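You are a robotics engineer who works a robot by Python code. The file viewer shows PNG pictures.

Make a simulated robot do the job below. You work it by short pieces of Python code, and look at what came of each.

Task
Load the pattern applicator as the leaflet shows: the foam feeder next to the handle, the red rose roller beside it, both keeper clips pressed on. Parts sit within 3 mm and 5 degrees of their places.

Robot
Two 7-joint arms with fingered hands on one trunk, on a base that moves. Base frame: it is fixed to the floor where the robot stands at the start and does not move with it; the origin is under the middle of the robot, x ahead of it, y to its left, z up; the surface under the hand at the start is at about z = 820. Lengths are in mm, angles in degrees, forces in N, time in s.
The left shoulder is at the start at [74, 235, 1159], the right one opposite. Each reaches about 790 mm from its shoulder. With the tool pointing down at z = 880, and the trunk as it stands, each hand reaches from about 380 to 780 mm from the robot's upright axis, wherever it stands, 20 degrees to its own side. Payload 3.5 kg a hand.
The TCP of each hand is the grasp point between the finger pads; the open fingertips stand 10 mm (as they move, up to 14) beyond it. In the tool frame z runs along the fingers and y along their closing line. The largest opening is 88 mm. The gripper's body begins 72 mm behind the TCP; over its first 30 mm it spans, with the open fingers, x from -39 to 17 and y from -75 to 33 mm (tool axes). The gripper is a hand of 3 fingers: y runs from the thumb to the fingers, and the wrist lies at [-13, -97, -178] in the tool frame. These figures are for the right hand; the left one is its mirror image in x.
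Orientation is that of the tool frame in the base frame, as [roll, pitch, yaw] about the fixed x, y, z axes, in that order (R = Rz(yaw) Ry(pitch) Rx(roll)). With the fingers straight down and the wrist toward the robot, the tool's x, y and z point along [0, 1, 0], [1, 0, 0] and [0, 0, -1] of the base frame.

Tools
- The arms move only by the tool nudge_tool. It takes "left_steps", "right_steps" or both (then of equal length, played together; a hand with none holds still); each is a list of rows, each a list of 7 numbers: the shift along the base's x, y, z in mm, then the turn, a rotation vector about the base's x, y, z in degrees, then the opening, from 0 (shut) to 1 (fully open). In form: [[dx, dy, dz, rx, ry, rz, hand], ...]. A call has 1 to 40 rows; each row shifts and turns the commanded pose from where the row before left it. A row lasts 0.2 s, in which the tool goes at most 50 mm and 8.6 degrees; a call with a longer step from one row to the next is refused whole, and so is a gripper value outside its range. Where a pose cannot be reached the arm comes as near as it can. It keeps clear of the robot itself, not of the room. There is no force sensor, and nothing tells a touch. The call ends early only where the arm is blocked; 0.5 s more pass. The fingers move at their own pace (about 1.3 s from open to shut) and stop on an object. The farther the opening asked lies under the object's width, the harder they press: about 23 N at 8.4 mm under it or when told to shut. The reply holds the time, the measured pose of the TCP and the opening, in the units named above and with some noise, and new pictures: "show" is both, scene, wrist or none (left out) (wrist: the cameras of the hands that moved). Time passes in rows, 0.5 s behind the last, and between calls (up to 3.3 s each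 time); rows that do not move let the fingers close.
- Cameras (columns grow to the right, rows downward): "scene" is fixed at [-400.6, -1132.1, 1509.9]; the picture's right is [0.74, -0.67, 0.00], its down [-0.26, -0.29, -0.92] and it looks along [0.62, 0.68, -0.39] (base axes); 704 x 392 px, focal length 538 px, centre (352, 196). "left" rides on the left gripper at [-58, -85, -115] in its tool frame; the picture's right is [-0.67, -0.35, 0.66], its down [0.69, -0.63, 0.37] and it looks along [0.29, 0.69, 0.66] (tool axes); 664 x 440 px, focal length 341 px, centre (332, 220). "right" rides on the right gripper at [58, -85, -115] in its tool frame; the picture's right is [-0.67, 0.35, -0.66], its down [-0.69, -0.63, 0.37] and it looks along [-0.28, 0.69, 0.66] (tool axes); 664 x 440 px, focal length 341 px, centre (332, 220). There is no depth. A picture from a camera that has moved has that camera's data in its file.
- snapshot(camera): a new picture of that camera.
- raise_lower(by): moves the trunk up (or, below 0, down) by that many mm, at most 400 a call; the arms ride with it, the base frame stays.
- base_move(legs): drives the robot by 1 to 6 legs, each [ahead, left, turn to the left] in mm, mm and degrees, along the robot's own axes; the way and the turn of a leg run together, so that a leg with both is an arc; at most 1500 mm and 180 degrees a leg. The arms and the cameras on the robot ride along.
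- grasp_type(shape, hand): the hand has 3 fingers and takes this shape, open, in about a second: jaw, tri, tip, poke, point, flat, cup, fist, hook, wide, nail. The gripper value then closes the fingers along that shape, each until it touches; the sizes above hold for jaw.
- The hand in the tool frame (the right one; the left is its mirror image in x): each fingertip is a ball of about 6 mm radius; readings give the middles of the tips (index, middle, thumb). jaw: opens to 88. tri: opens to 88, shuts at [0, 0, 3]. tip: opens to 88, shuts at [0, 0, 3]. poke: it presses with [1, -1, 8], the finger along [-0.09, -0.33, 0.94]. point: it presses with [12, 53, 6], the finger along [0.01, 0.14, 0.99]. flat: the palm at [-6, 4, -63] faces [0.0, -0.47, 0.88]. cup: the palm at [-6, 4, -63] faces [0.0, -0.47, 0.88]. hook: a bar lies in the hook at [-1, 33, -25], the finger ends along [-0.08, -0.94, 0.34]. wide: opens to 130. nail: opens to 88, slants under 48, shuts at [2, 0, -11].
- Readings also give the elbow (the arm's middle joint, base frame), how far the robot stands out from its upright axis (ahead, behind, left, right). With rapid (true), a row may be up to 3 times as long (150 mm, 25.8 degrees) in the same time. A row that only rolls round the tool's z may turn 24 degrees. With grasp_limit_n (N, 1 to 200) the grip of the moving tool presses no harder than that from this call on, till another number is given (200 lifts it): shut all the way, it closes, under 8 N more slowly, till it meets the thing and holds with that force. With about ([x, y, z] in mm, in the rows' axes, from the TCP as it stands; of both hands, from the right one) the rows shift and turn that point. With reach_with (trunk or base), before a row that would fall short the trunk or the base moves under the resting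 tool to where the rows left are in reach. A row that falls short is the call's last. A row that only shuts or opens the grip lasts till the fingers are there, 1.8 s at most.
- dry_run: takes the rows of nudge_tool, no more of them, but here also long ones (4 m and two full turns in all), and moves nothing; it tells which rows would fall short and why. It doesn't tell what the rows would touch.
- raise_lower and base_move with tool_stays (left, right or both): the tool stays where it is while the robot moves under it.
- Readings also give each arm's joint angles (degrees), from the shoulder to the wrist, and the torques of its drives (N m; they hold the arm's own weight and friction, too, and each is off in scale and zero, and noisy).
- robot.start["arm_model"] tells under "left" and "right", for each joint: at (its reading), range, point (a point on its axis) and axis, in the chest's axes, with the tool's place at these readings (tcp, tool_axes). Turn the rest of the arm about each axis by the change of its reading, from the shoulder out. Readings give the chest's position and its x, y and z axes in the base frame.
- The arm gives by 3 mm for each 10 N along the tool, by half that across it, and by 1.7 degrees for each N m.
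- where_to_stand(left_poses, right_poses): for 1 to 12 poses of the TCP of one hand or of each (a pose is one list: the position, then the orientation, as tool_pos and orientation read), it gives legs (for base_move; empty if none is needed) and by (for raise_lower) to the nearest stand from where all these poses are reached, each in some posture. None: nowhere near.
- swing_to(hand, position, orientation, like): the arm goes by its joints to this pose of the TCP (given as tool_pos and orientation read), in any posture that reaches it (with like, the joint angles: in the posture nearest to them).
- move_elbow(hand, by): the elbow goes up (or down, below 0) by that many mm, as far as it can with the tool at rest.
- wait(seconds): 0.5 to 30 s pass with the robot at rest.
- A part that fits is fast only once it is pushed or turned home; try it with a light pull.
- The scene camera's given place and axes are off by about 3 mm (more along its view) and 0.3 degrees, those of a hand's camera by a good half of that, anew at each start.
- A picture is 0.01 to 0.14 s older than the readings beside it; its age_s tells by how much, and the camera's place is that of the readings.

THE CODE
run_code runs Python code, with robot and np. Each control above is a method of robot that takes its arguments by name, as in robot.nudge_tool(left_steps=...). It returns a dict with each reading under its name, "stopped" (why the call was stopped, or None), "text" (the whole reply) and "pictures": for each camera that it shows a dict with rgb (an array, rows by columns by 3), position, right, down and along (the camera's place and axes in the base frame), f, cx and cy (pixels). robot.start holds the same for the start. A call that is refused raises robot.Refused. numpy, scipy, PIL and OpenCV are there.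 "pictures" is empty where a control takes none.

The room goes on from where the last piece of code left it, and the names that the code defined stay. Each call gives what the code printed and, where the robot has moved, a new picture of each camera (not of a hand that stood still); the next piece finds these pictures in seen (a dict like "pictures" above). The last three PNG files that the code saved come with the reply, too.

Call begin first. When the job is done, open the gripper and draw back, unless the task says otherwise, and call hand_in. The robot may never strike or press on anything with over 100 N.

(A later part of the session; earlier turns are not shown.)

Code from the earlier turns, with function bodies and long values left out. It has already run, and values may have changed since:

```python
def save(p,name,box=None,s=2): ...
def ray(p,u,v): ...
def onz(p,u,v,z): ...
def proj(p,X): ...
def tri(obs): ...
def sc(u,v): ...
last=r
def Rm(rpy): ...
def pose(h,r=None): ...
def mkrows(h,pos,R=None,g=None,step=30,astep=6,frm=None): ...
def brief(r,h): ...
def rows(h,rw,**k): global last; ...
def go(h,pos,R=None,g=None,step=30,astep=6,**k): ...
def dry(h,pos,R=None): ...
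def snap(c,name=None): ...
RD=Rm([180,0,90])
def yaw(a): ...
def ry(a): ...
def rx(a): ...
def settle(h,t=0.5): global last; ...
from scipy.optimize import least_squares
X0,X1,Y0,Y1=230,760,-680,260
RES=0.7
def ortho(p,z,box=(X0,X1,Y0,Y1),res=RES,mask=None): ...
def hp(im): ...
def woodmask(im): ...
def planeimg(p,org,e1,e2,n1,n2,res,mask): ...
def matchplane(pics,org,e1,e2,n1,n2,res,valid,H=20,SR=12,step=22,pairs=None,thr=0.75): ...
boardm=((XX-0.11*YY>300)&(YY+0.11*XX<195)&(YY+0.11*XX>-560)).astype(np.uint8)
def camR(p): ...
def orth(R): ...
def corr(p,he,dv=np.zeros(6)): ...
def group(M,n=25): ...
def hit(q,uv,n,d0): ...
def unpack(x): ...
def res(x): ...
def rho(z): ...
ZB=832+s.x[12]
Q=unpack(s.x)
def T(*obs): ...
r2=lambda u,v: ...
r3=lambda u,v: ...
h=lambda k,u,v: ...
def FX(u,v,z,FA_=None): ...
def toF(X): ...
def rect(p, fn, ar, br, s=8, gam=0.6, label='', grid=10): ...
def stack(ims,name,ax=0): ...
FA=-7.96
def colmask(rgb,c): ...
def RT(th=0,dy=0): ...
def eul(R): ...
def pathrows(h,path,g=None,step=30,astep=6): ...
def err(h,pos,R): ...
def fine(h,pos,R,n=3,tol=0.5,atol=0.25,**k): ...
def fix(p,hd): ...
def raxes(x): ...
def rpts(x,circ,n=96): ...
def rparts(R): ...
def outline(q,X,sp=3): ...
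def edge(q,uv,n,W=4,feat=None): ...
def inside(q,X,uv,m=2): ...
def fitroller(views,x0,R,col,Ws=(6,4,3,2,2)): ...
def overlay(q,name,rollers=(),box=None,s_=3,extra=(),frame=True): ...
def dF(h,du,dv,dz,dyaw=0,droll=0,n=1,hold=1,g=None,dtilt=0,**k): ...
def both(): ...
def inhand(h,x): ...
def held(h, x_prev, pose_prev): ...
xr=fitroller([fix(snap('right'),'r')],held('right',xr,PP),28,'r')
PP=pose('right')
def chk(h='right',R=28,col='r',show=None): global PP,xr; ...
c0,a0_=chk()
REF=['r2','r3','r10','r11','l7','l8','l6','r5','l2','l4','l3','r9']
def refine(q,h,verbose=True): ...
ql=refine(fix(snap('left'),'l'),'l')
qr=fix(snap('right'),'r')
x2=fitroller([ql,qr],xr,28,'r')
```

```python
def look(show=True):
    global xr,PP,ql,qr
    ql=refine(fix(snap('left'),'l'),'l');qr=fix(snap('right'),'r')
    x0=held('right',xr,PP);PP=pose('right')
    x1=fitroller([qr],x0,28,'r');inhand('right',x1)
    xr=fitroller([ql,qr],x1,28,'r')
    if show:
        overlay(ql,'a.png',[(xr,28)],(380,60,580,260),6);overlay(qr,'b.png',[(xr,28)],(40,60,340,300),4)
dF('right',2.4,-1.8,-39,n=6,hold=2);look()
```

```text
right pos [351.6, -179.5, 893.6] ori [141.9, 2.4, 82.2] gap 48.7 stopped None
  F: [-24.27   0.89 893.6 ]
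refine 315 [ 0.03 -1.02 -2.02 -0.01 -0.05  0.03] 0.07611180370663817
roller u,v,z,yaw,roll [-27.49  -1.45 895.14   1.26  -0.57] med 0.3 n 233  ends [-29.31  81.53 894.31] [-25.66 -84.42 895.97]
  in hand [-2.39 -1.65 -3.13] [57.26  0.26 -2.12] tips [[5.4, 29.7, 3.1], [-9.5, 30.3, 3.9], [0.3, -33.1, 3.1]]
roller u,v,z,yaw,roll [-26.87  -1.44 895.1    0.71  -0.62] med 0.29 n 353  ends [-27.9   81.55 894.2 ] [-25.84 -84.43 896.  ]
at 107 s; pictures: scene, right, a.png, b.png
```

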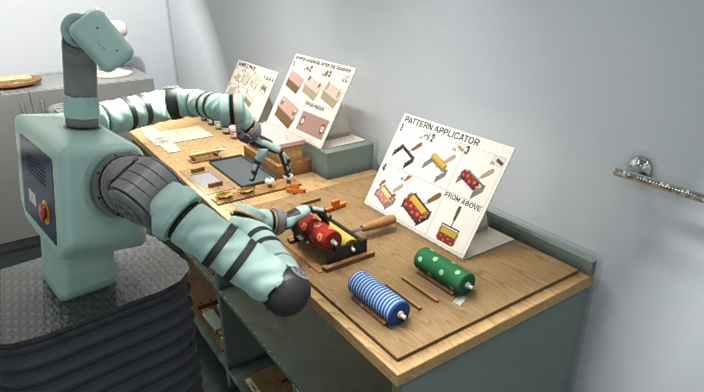

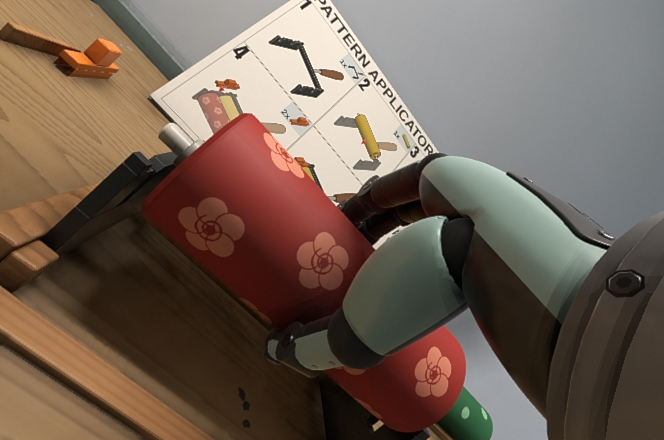

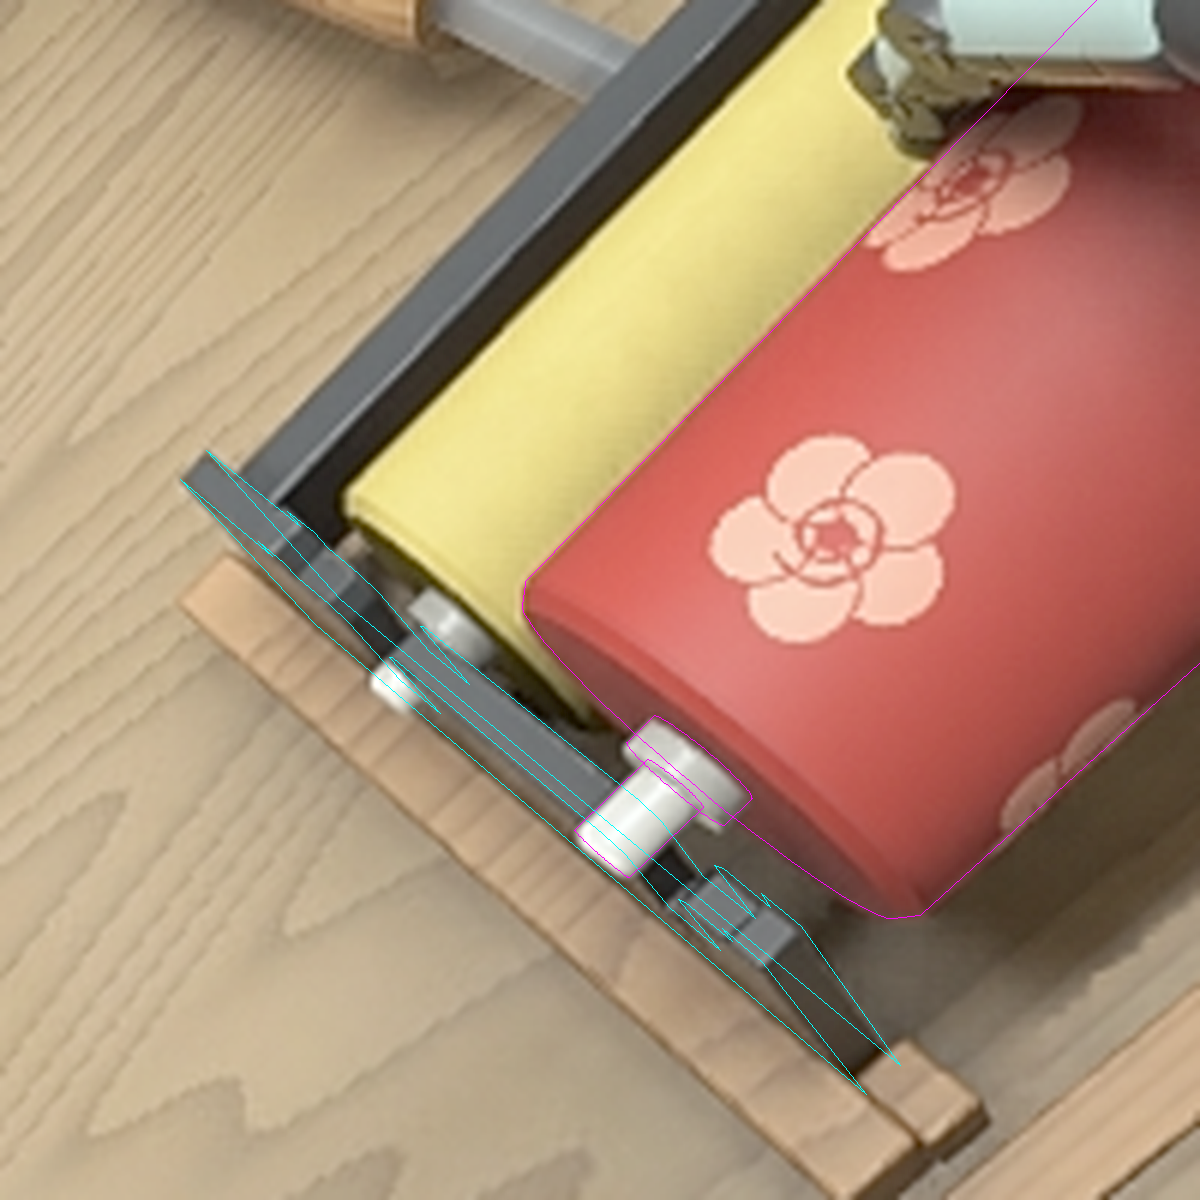

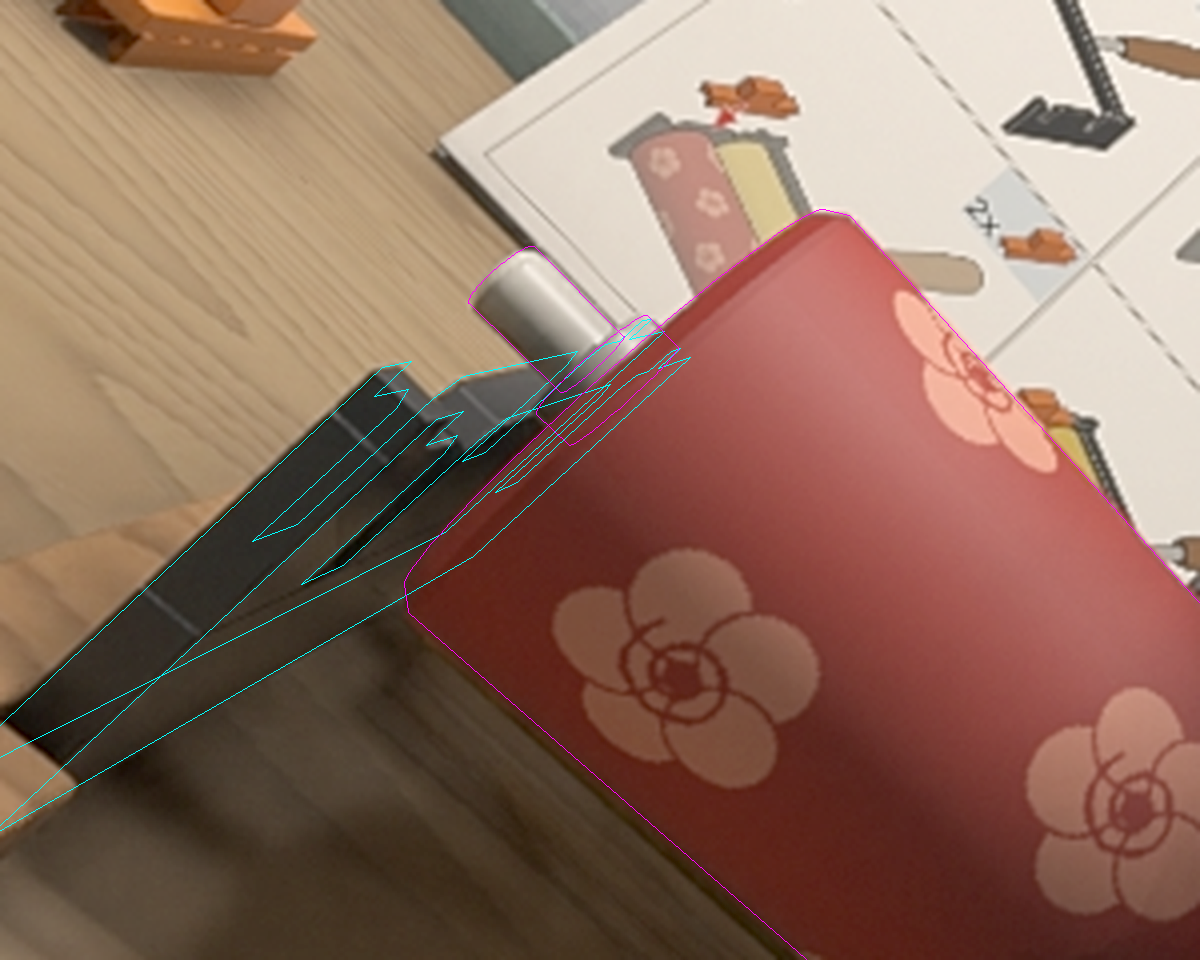

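```python
dF('right',0,1.5,-7,n=3,dyaw=-0.6,droll=0.4,hold=2);look()
```

```text
right pos [352.2, -176.7, 886.9] ori [141.9, 2.3, 81.7] gap 48.7 stopped None
  F: [-24.06   3.75 886.9 ]
refine 303 [ 0.03 -1.06 -1.94 -0.01 -0.03  0.04] 0.0774461247819005
roller u,v,z,yaw,roll [-27.58  -0.83 888.19   0.6   -0.52] med 0.28 n 235  ends [-28.46  82.17 887.44] [-26.71 -83.82 888.95]
  in hand [-4.64 -2.07 -3.03] [57.26  0.36 -1.98] tips [[5.4, 29.7, 3.1], [-9.5, 30.3, 3.9], [0.3, -33.1, 3.1]]
roller u,v,z,yaw,roll [-27.48  -0.83 888.17   0.49  -0.55] med 0.33 n 372  ends [-28.19  82.16 887.37] [-26.77 -83.82 888.97]
at 108 s; pictures: scene, right, a.png, b.png
```

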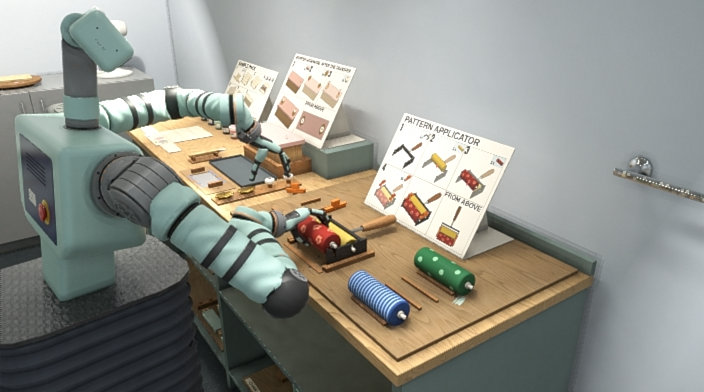

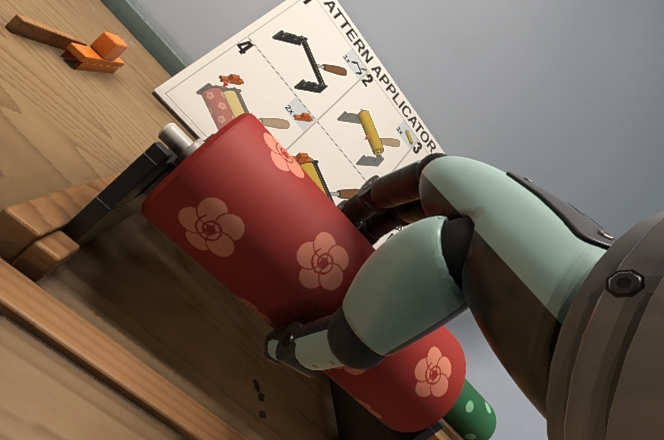

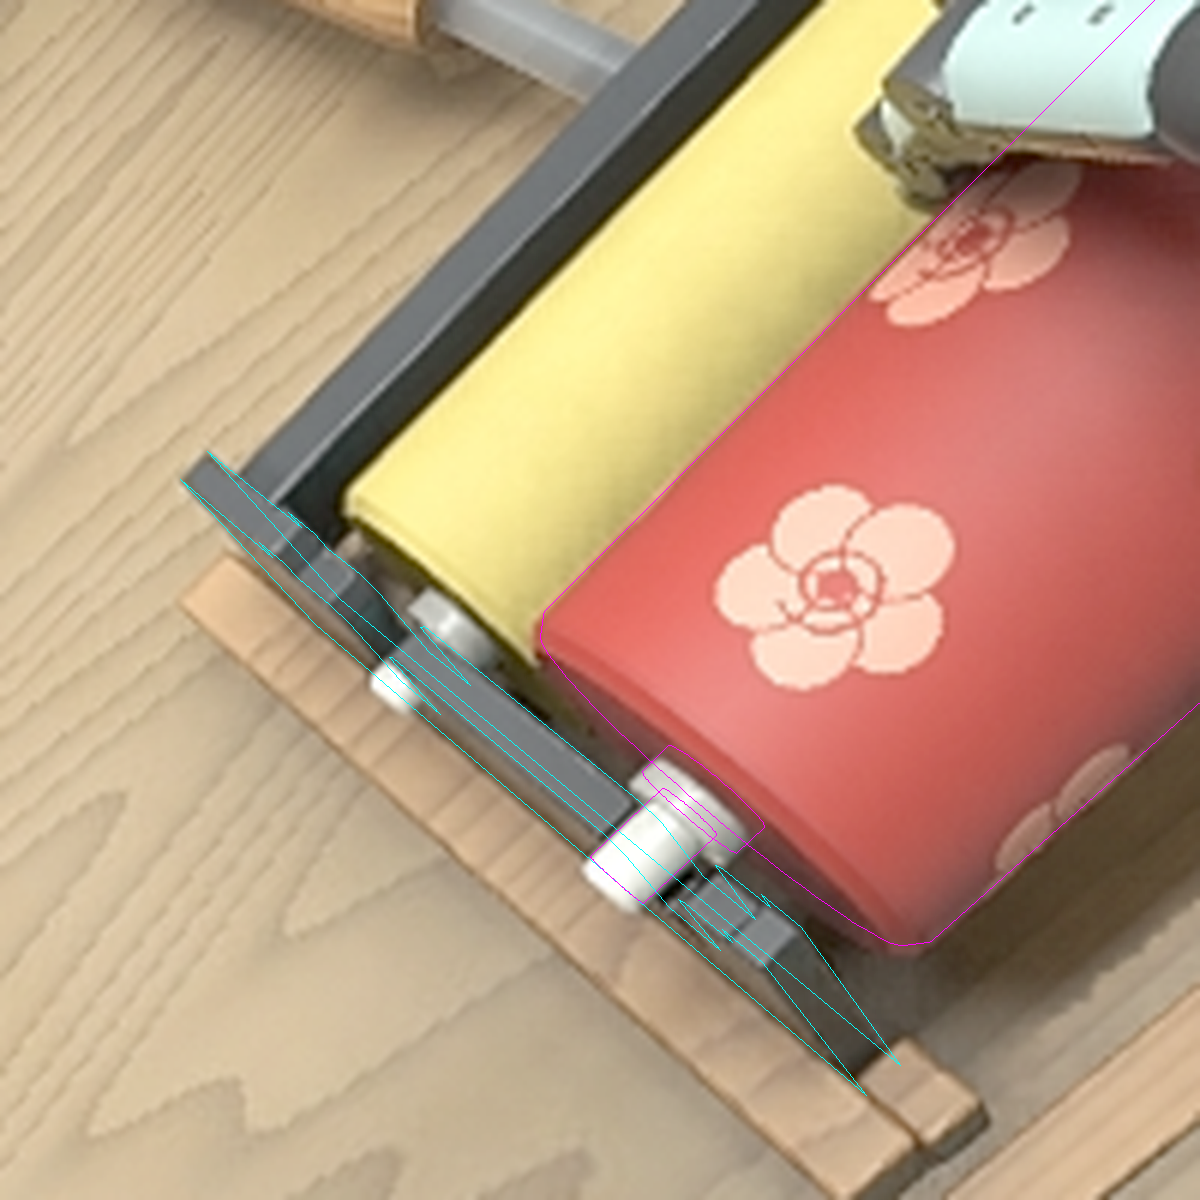

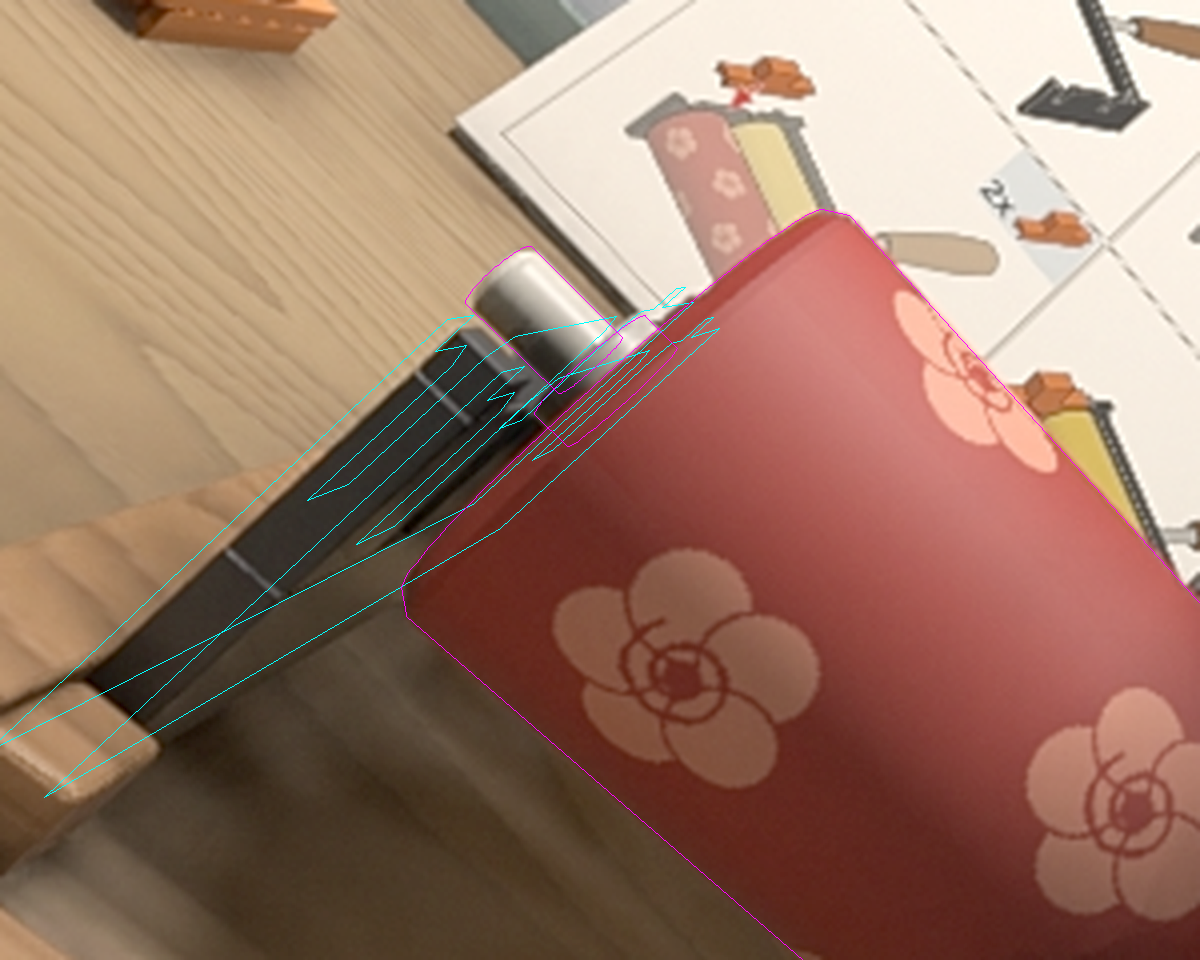

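```python
print(toF(ql['position']))
xl=fitroller([ql],xr+[0,1.2,0,0,0],28,'r',Ws=(3,2,2))
stack([rect(ql,lambda a,b:FX(a,b,888),(-50,0),(96,66),s=20,gam=1,grid=5),rect(ql,lambda a,b:FX(a,b,882),(-50,0),(96,66),s=20,gam=1,grid=5)],'a.png')
for i in range(4):
    r=robot.snapshot(camera='right');print(toF(fix(r['pictures']['right'],'r')['position']),r.get('right_tool_pos'))
print(r['text'])
```

```text
[-144.85  104.6  1123.27]
roller u,v,z,yaw,roll [-34.08   1.78 899.14  -4.08  -8.26] med 0.09 n 139  ends [-28.24  83.71 887.21] [-39.92 -80.15 911.07]
[-166.82   62.43  922.64] None
[-166.82   62.43  922.64] None
[-166.82   62.43  922.64] None
[-166.82   62.43  922.64] None
taken
at 108 s; pictures: a.png
```

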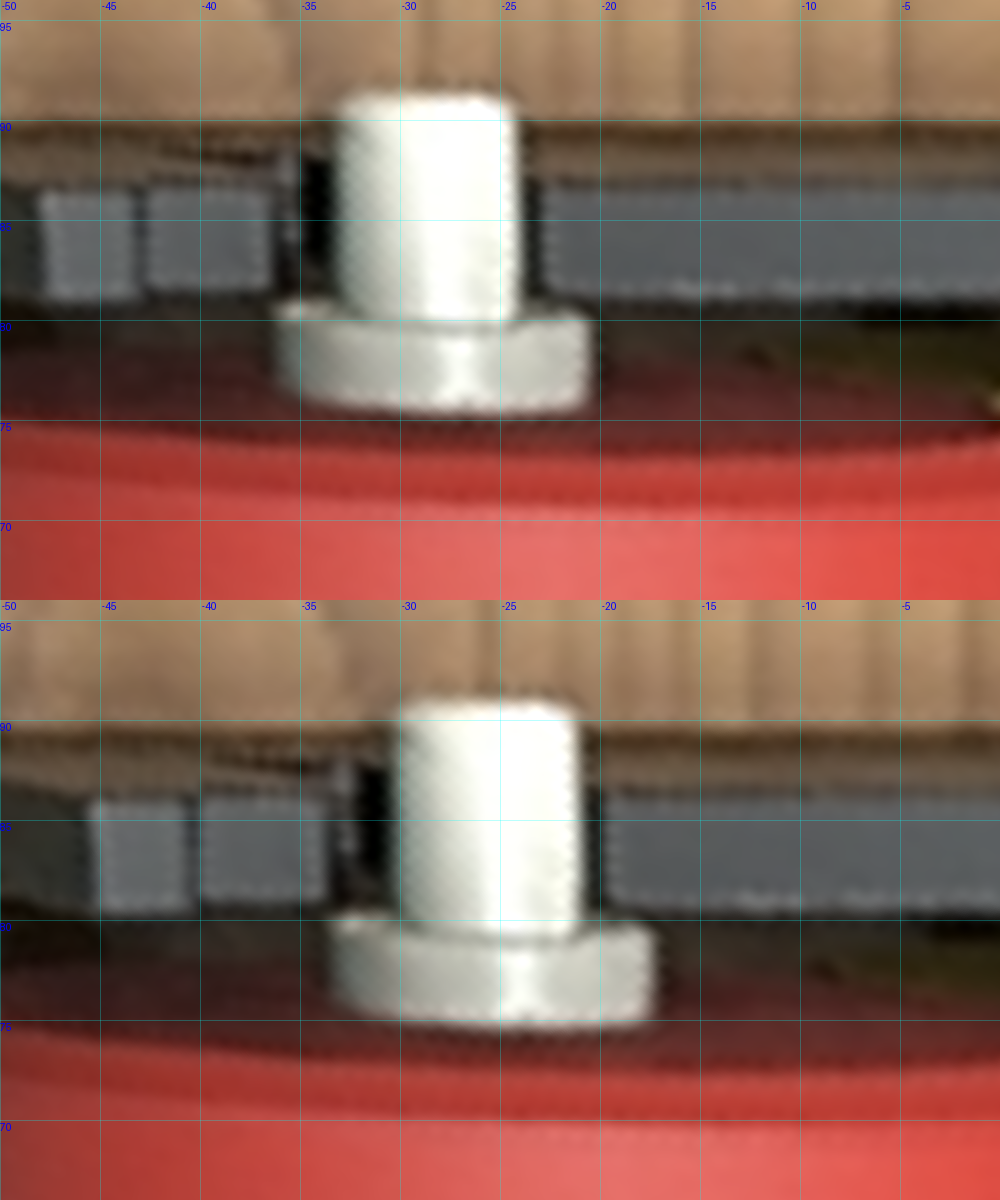

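```python
def look2(z):
    global ql,qr
    ql=refine(fix(snap('left'),'l'),'l');qr=fix(snap('right'),'r')
    stack([rect(ql,lambda a,b:FX(a,b,z),(-50,0),(96,66),s=20,gam=1,grid=5)],'a.png')
    global xr,PP
    x0=held('right',xr,PP);PP=pose('right')
    xr=fitroller([qr],x0,28,'r',Ws=(10,8,6,4,3,2,2));inhand('right',xr)
    overlay(qr,'b.png',[(xr,28)],(40,60,500,440),3)
dF('right',0.6,-0.5,-2,n=2,dyaw=-0.3,hold=2);look2(885.5)
```

```text
right pos [352.7, -177.4, 885.8] ori [141.8, 1.9, 81.3] gap 48.7 stopped None
  F: [-23.47   3.12 885.8 ]
refine 313 [ 0.04 -0.97 -2.   -0.01 -0.04  0.04] 0.07645720979843418
roller u,v,z,yaw,roll [-26.81   1.15 886.25  -0.05   0.49] med 0.27 n 227  ends [-26.73  84.15 886.97] [-26.88 -81.85 885.54]
  in hand [-2.03 -2.37 -2.35] [57.25  0.94 -2.31] tips [[5.4, 29.7, 3.1], [-9.5, 32.1, 4.0], [0.5, -31.2, 3.1]]
at 109 s; pictures: scene, a.png, b.png
```

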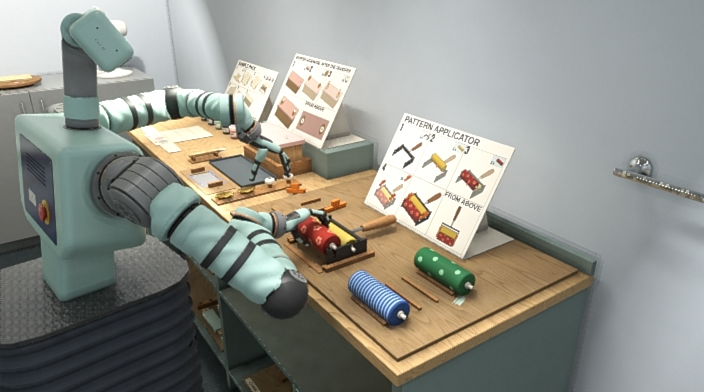

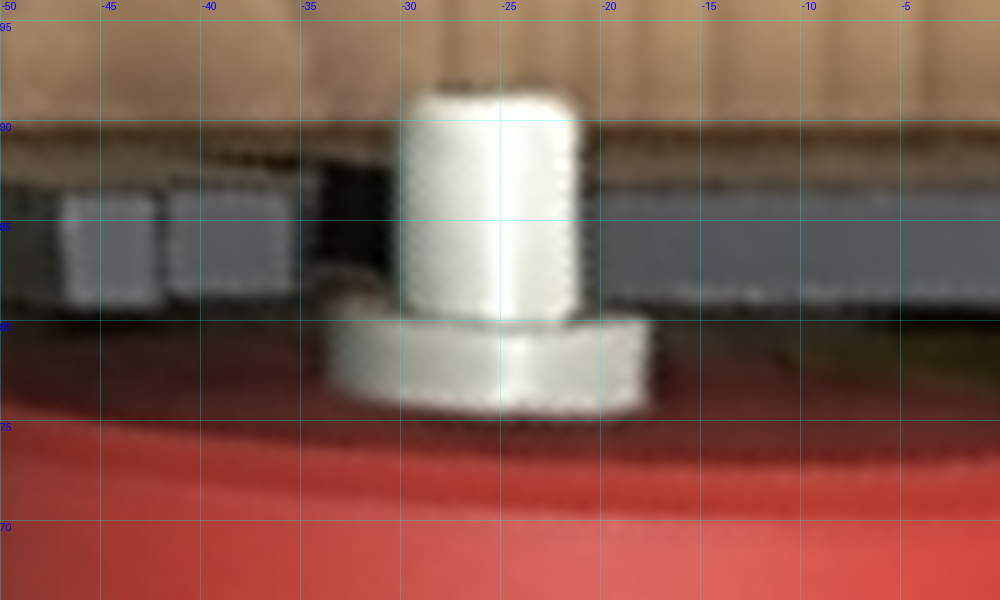

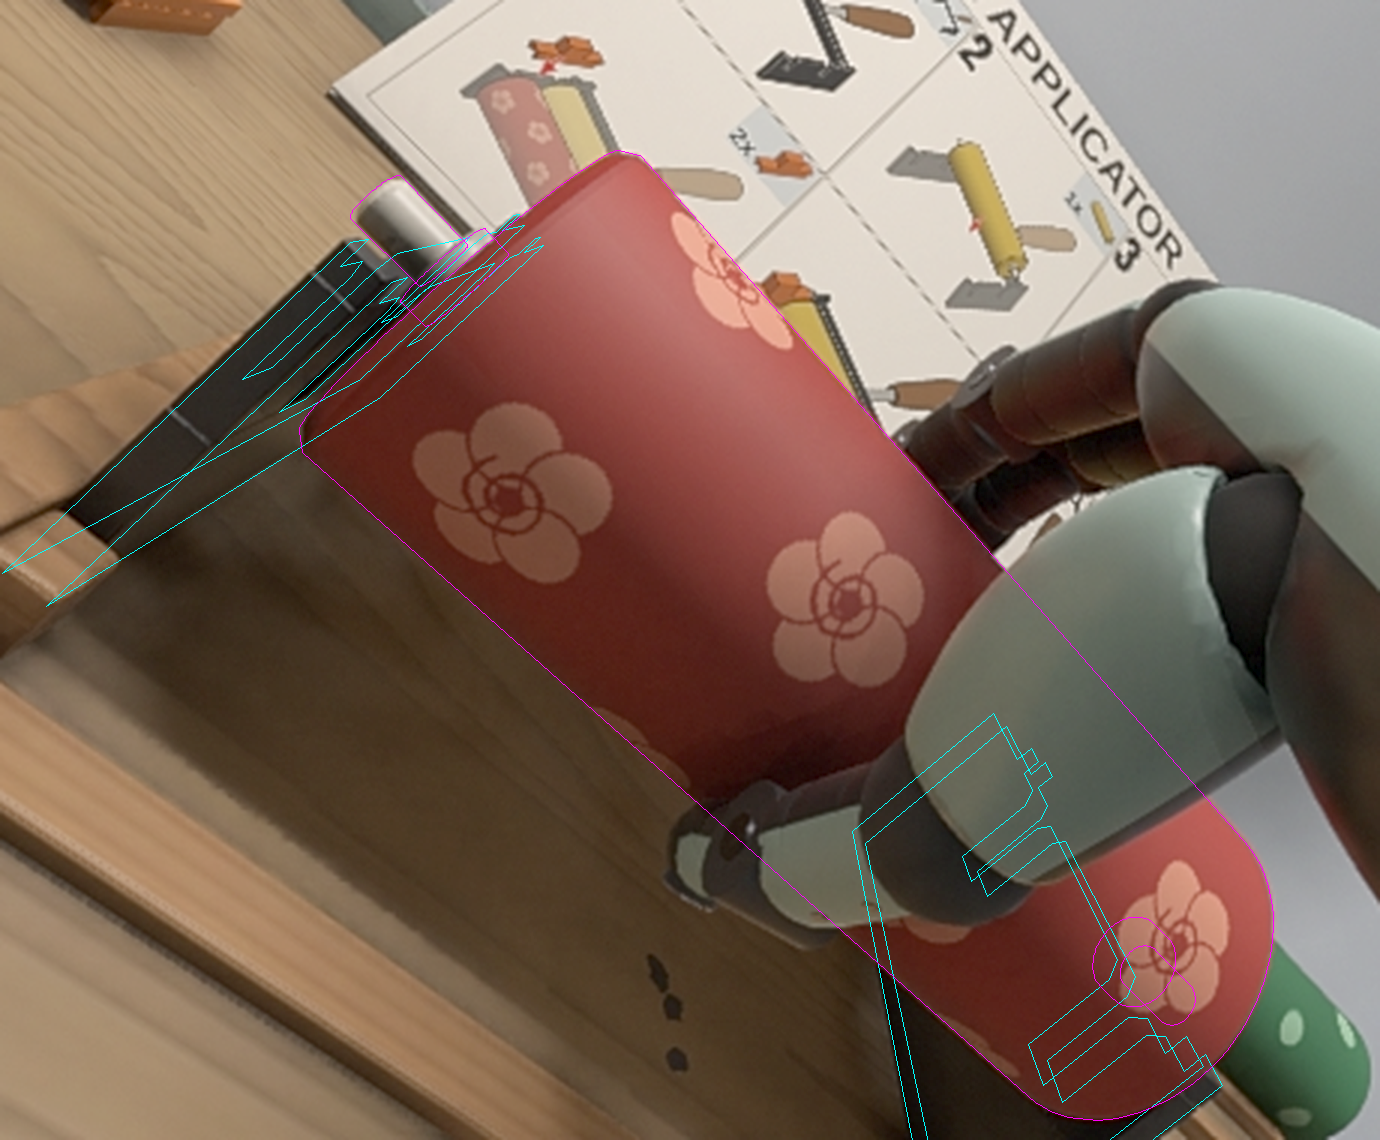

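```python
dF('right',0,-0.6,0,n=1,hold=0);dF('right',-0.2,0,-6,n=4,hold=1);look2(880)
```

```text
right pos [351.7, -178.0, 884.8] ori [141.8, 1.9, 81.3] gap 48.7 stopped None
  F: [-24.37   2.39 884.8 ]
right pos [353.3, -179.6, 877.9] ori [141.7, 1.9, 81.3] gap 48.7 stopped None
  F: [-22.57   1.03 877.9 ]
refine 304 [ 0.16 -0.85 -1.88 -0.02 -0.02  0.02] 0.08374110064235651
roller u,v,z,yaw,roll [-26.47   0.35 878.5   -0.11   0.09] med 0.22 n 206  ends [-26.3   83.35 878.63] [-26.63 -82.65 878.37]
  in hand [-0.75 -2.7  -2.86] [57.26  0.74 -1.95] tips [[5.4, 29.7, 3.1], [-9.5, 32.1, 4.0], [0.5, -31.2, 3.1]]
at 111 s; pictures: scene, right, a.png, b.png
```

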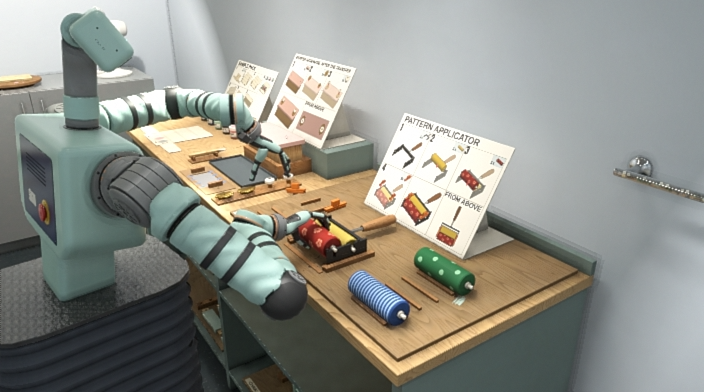

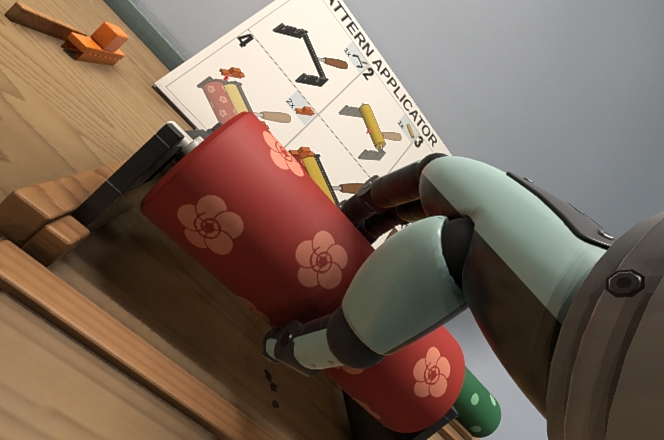

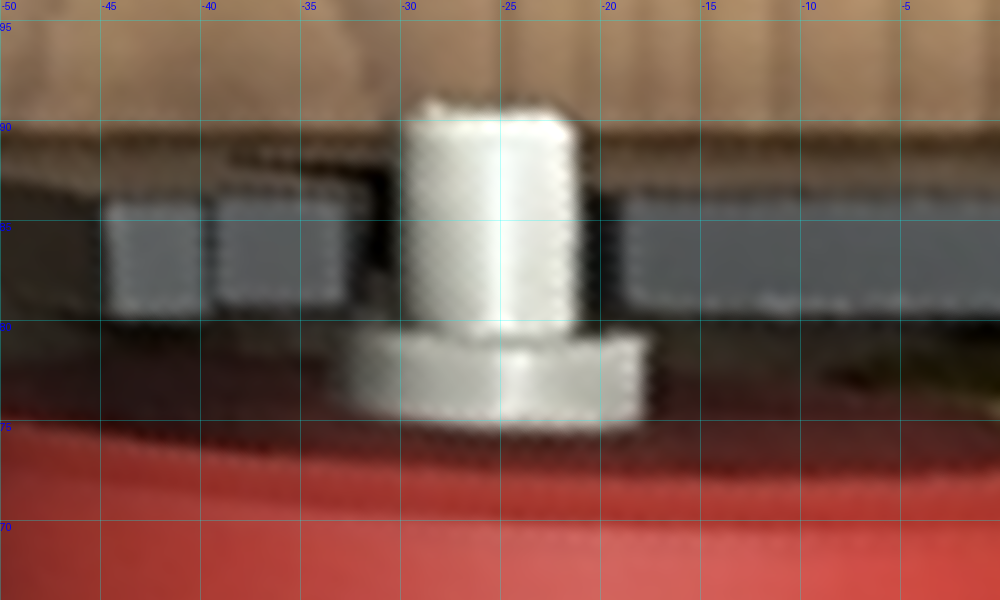

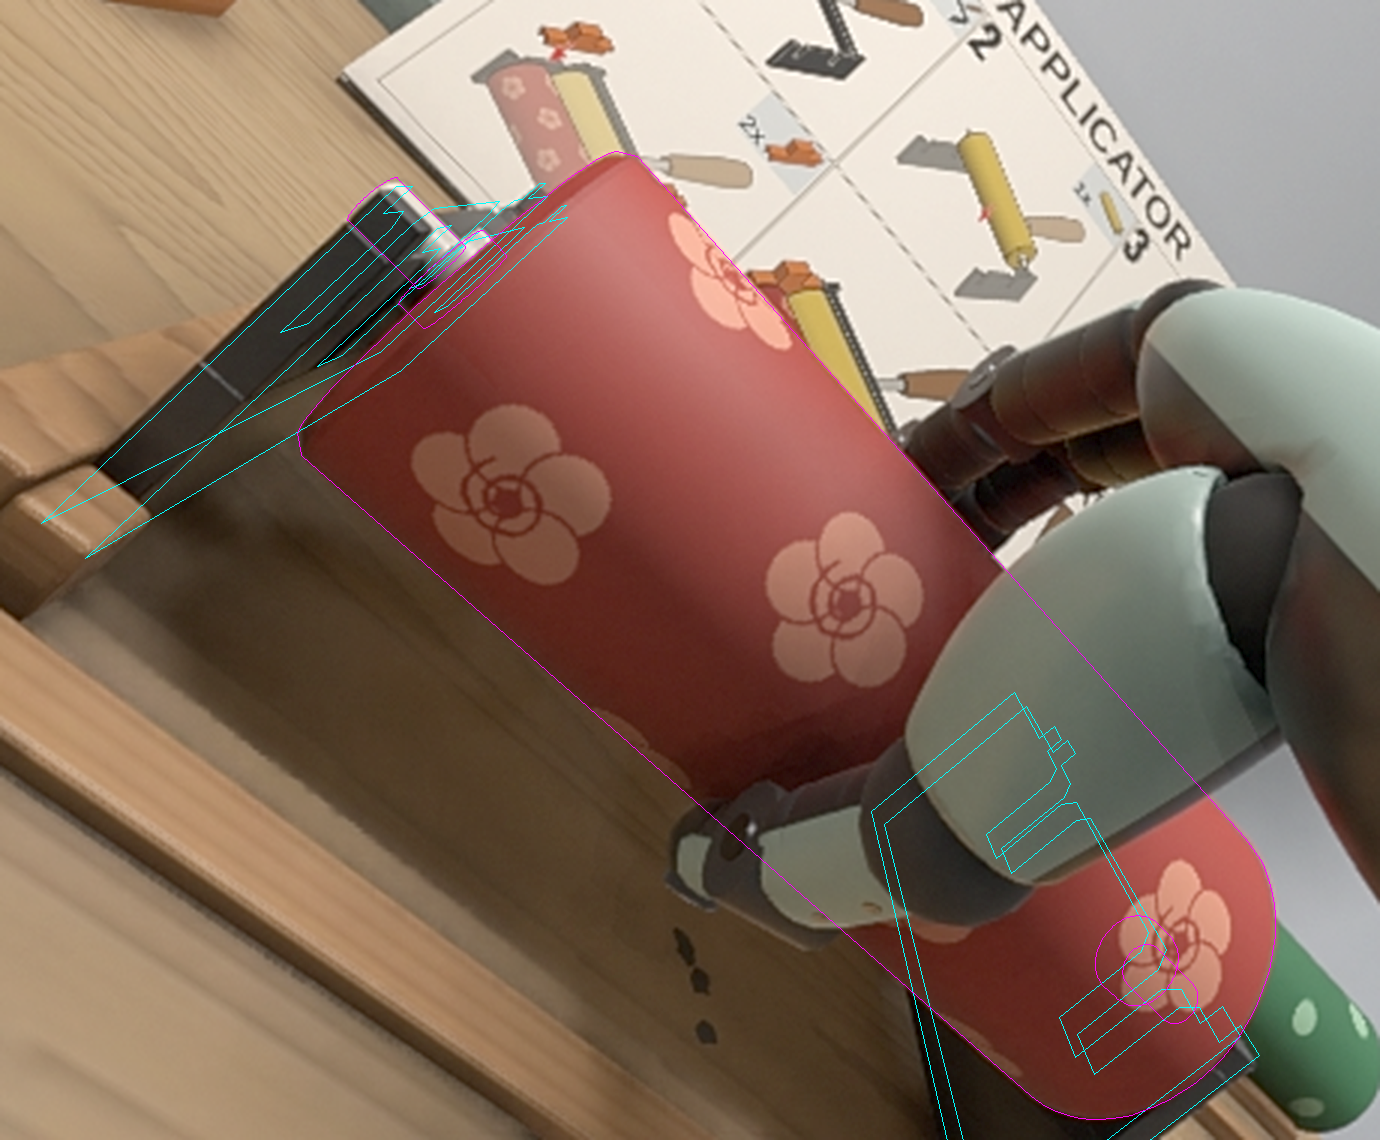

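```python
dF('right',-0.3,0,-6.5,n=4,hold=1)
qr=fix(snap('right'),'r');x0=held('right',xr,PP);PP=pose('right');xr=fitroller([qr],x0,28,'r');inhand('right',xr)
if abs(xr[4])<2.5 and xr[2]<875.5:
    rows('right',[[0,0,0,0,0,0,g] for g in (0.58,0.62,0.66,0.7,0.74,0.78,0.81,0.81)])
    ql=refine(fix(snap('left'),'l'),'l');qr=fix(snap('right'),'r')
    xr=fitroller([ql,qr],[-26.9,0,864,0,0],28,'r',Ws=(8,6,4,3,2,2))
    overlay(ql,'a.png',[(xr,28)],(380,20,664,280),4)
```

```text
right pos [353.3, -180.8, 872.5] ori [141.6, 1.9, 81.3] gap 48.7 stopped None
  F: [-22.4   -0.16 872.5 ]
roller u,v,z,yaw,roll [-26.96  -0.   874.42  -0.15  -1.22] med 0.3 n 169  ends [-26.74  82.98 872.65] [-27.18 -82.98 876.19]
  in hand [ 0.04 -2.38 -4.34] [57.29 -0.04 -0.89] tips [[5.4, 29.7, 3.1], [-9.5, 32.1, 4.0], [0.3, -31.4, 3.4]]
right pos [353.3, -180.7, 872.1] ori [141.7, 1.9, 81.3] gap 71.6 stopped None
refine 310 [ 0.16 -0.93 -1.71 -0.02 -0.    0.02] 0.07674778211773514
roller u,v,z,yaw,roll [-26.17  -0.42 863.33  -0.38  -0.08] med 0.25 n 234  ends [-25.62  82.58 863.22] [-26.72 -83.42 863.45]
at 114 s; pictures: scene, right, a.png
```

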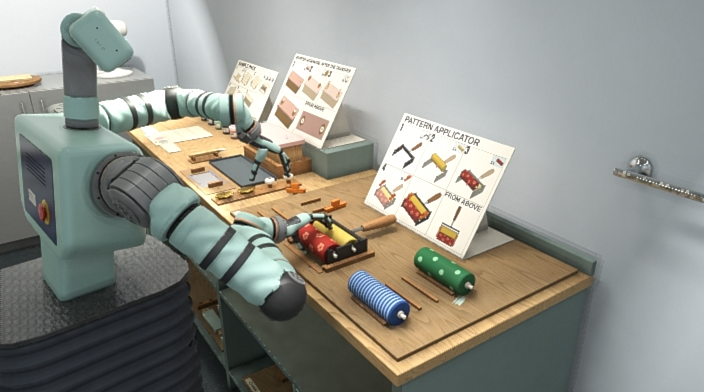

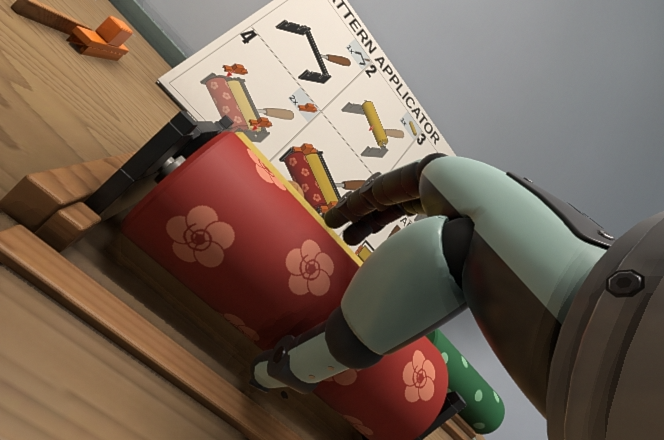

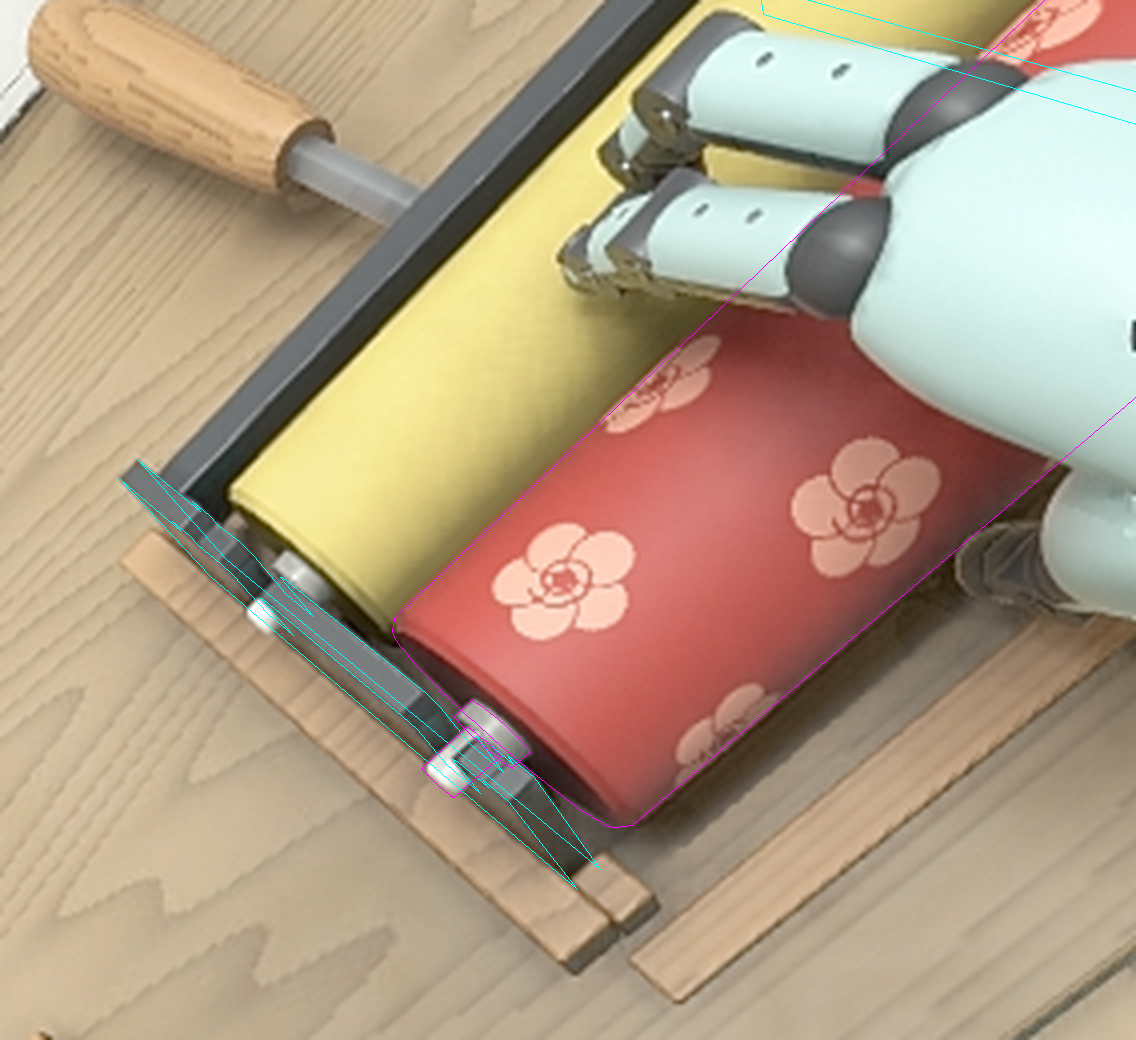

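```python
dF('right',-5,0,3,n=2,hold=0,g=0.84)
dF('right',-28,0,32,n=5,hold=0)
dF('right',0,0,45,n=3,hold=0)
go('right',[335,-370,1000],ry(5)*yaw(15)*RD,g=1.0,astep=5)
go('left',[500,70,950],yaw(0)*RD,g=1.0);settle('left')
Q['l13']=refine(fix(snap('left'),'l'),'l');Q['r14']=refine(fix(snap('right'),'r'),'r')
print(last['right_elbow'],last['left_elbow'])
save(Q['l13'],'a.png',(380,20,664,260),5)
overlay(Q['r14'],'b.png',[([-26.9,0,864,0,0],28),([26.9,0,864,0,0],25.2)],(0,0,300,260),4)
```

```text
right pos [345.8, -179.4, 877.3] ori [141.7, 1.9, 81.3] gap 73.4 stopped None
  F: [-30.02   0.19 877.3 ]
right pos [320.5, -174.1, 909.1] ori [141.7, 1.9, 81.3] gap 73.4 stopped None
  F: [-55.81   1.93 909.1 ]
right pos [321.0, -174.3, 953.5] ori [141.7, 1.9, 81.3] gap 73.4 stopped None
  F: [-55.29   1.8  953.5 ]
right pos [333.4, -370.0, 999.5] ori [-175.0, -1.2, 105.1] gap 87.3 stopped None
left pos [499.7, 72.7, 950.0] ori [-179.9, 0.4, 90.3] gap 82.8 stopped None
left pos [499.9, 71.8, 950.0] ori [-180.0, 0.4, 90.3] gap 82.8 stopped None
refine 256 [ 0.31 -0.27 -1.1   0.02  0.05  0.03] 0.10189529249122131
refine 157 [ 0.3   0.52 -0.57 -0.03  0.11  0.01] 0.07846487101147659
[-2.5, -528.9, 1175.7] [225.0, 312.5, 1111.4]
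at 122 s; pictures: scene, right, left, a.png, b.png
```

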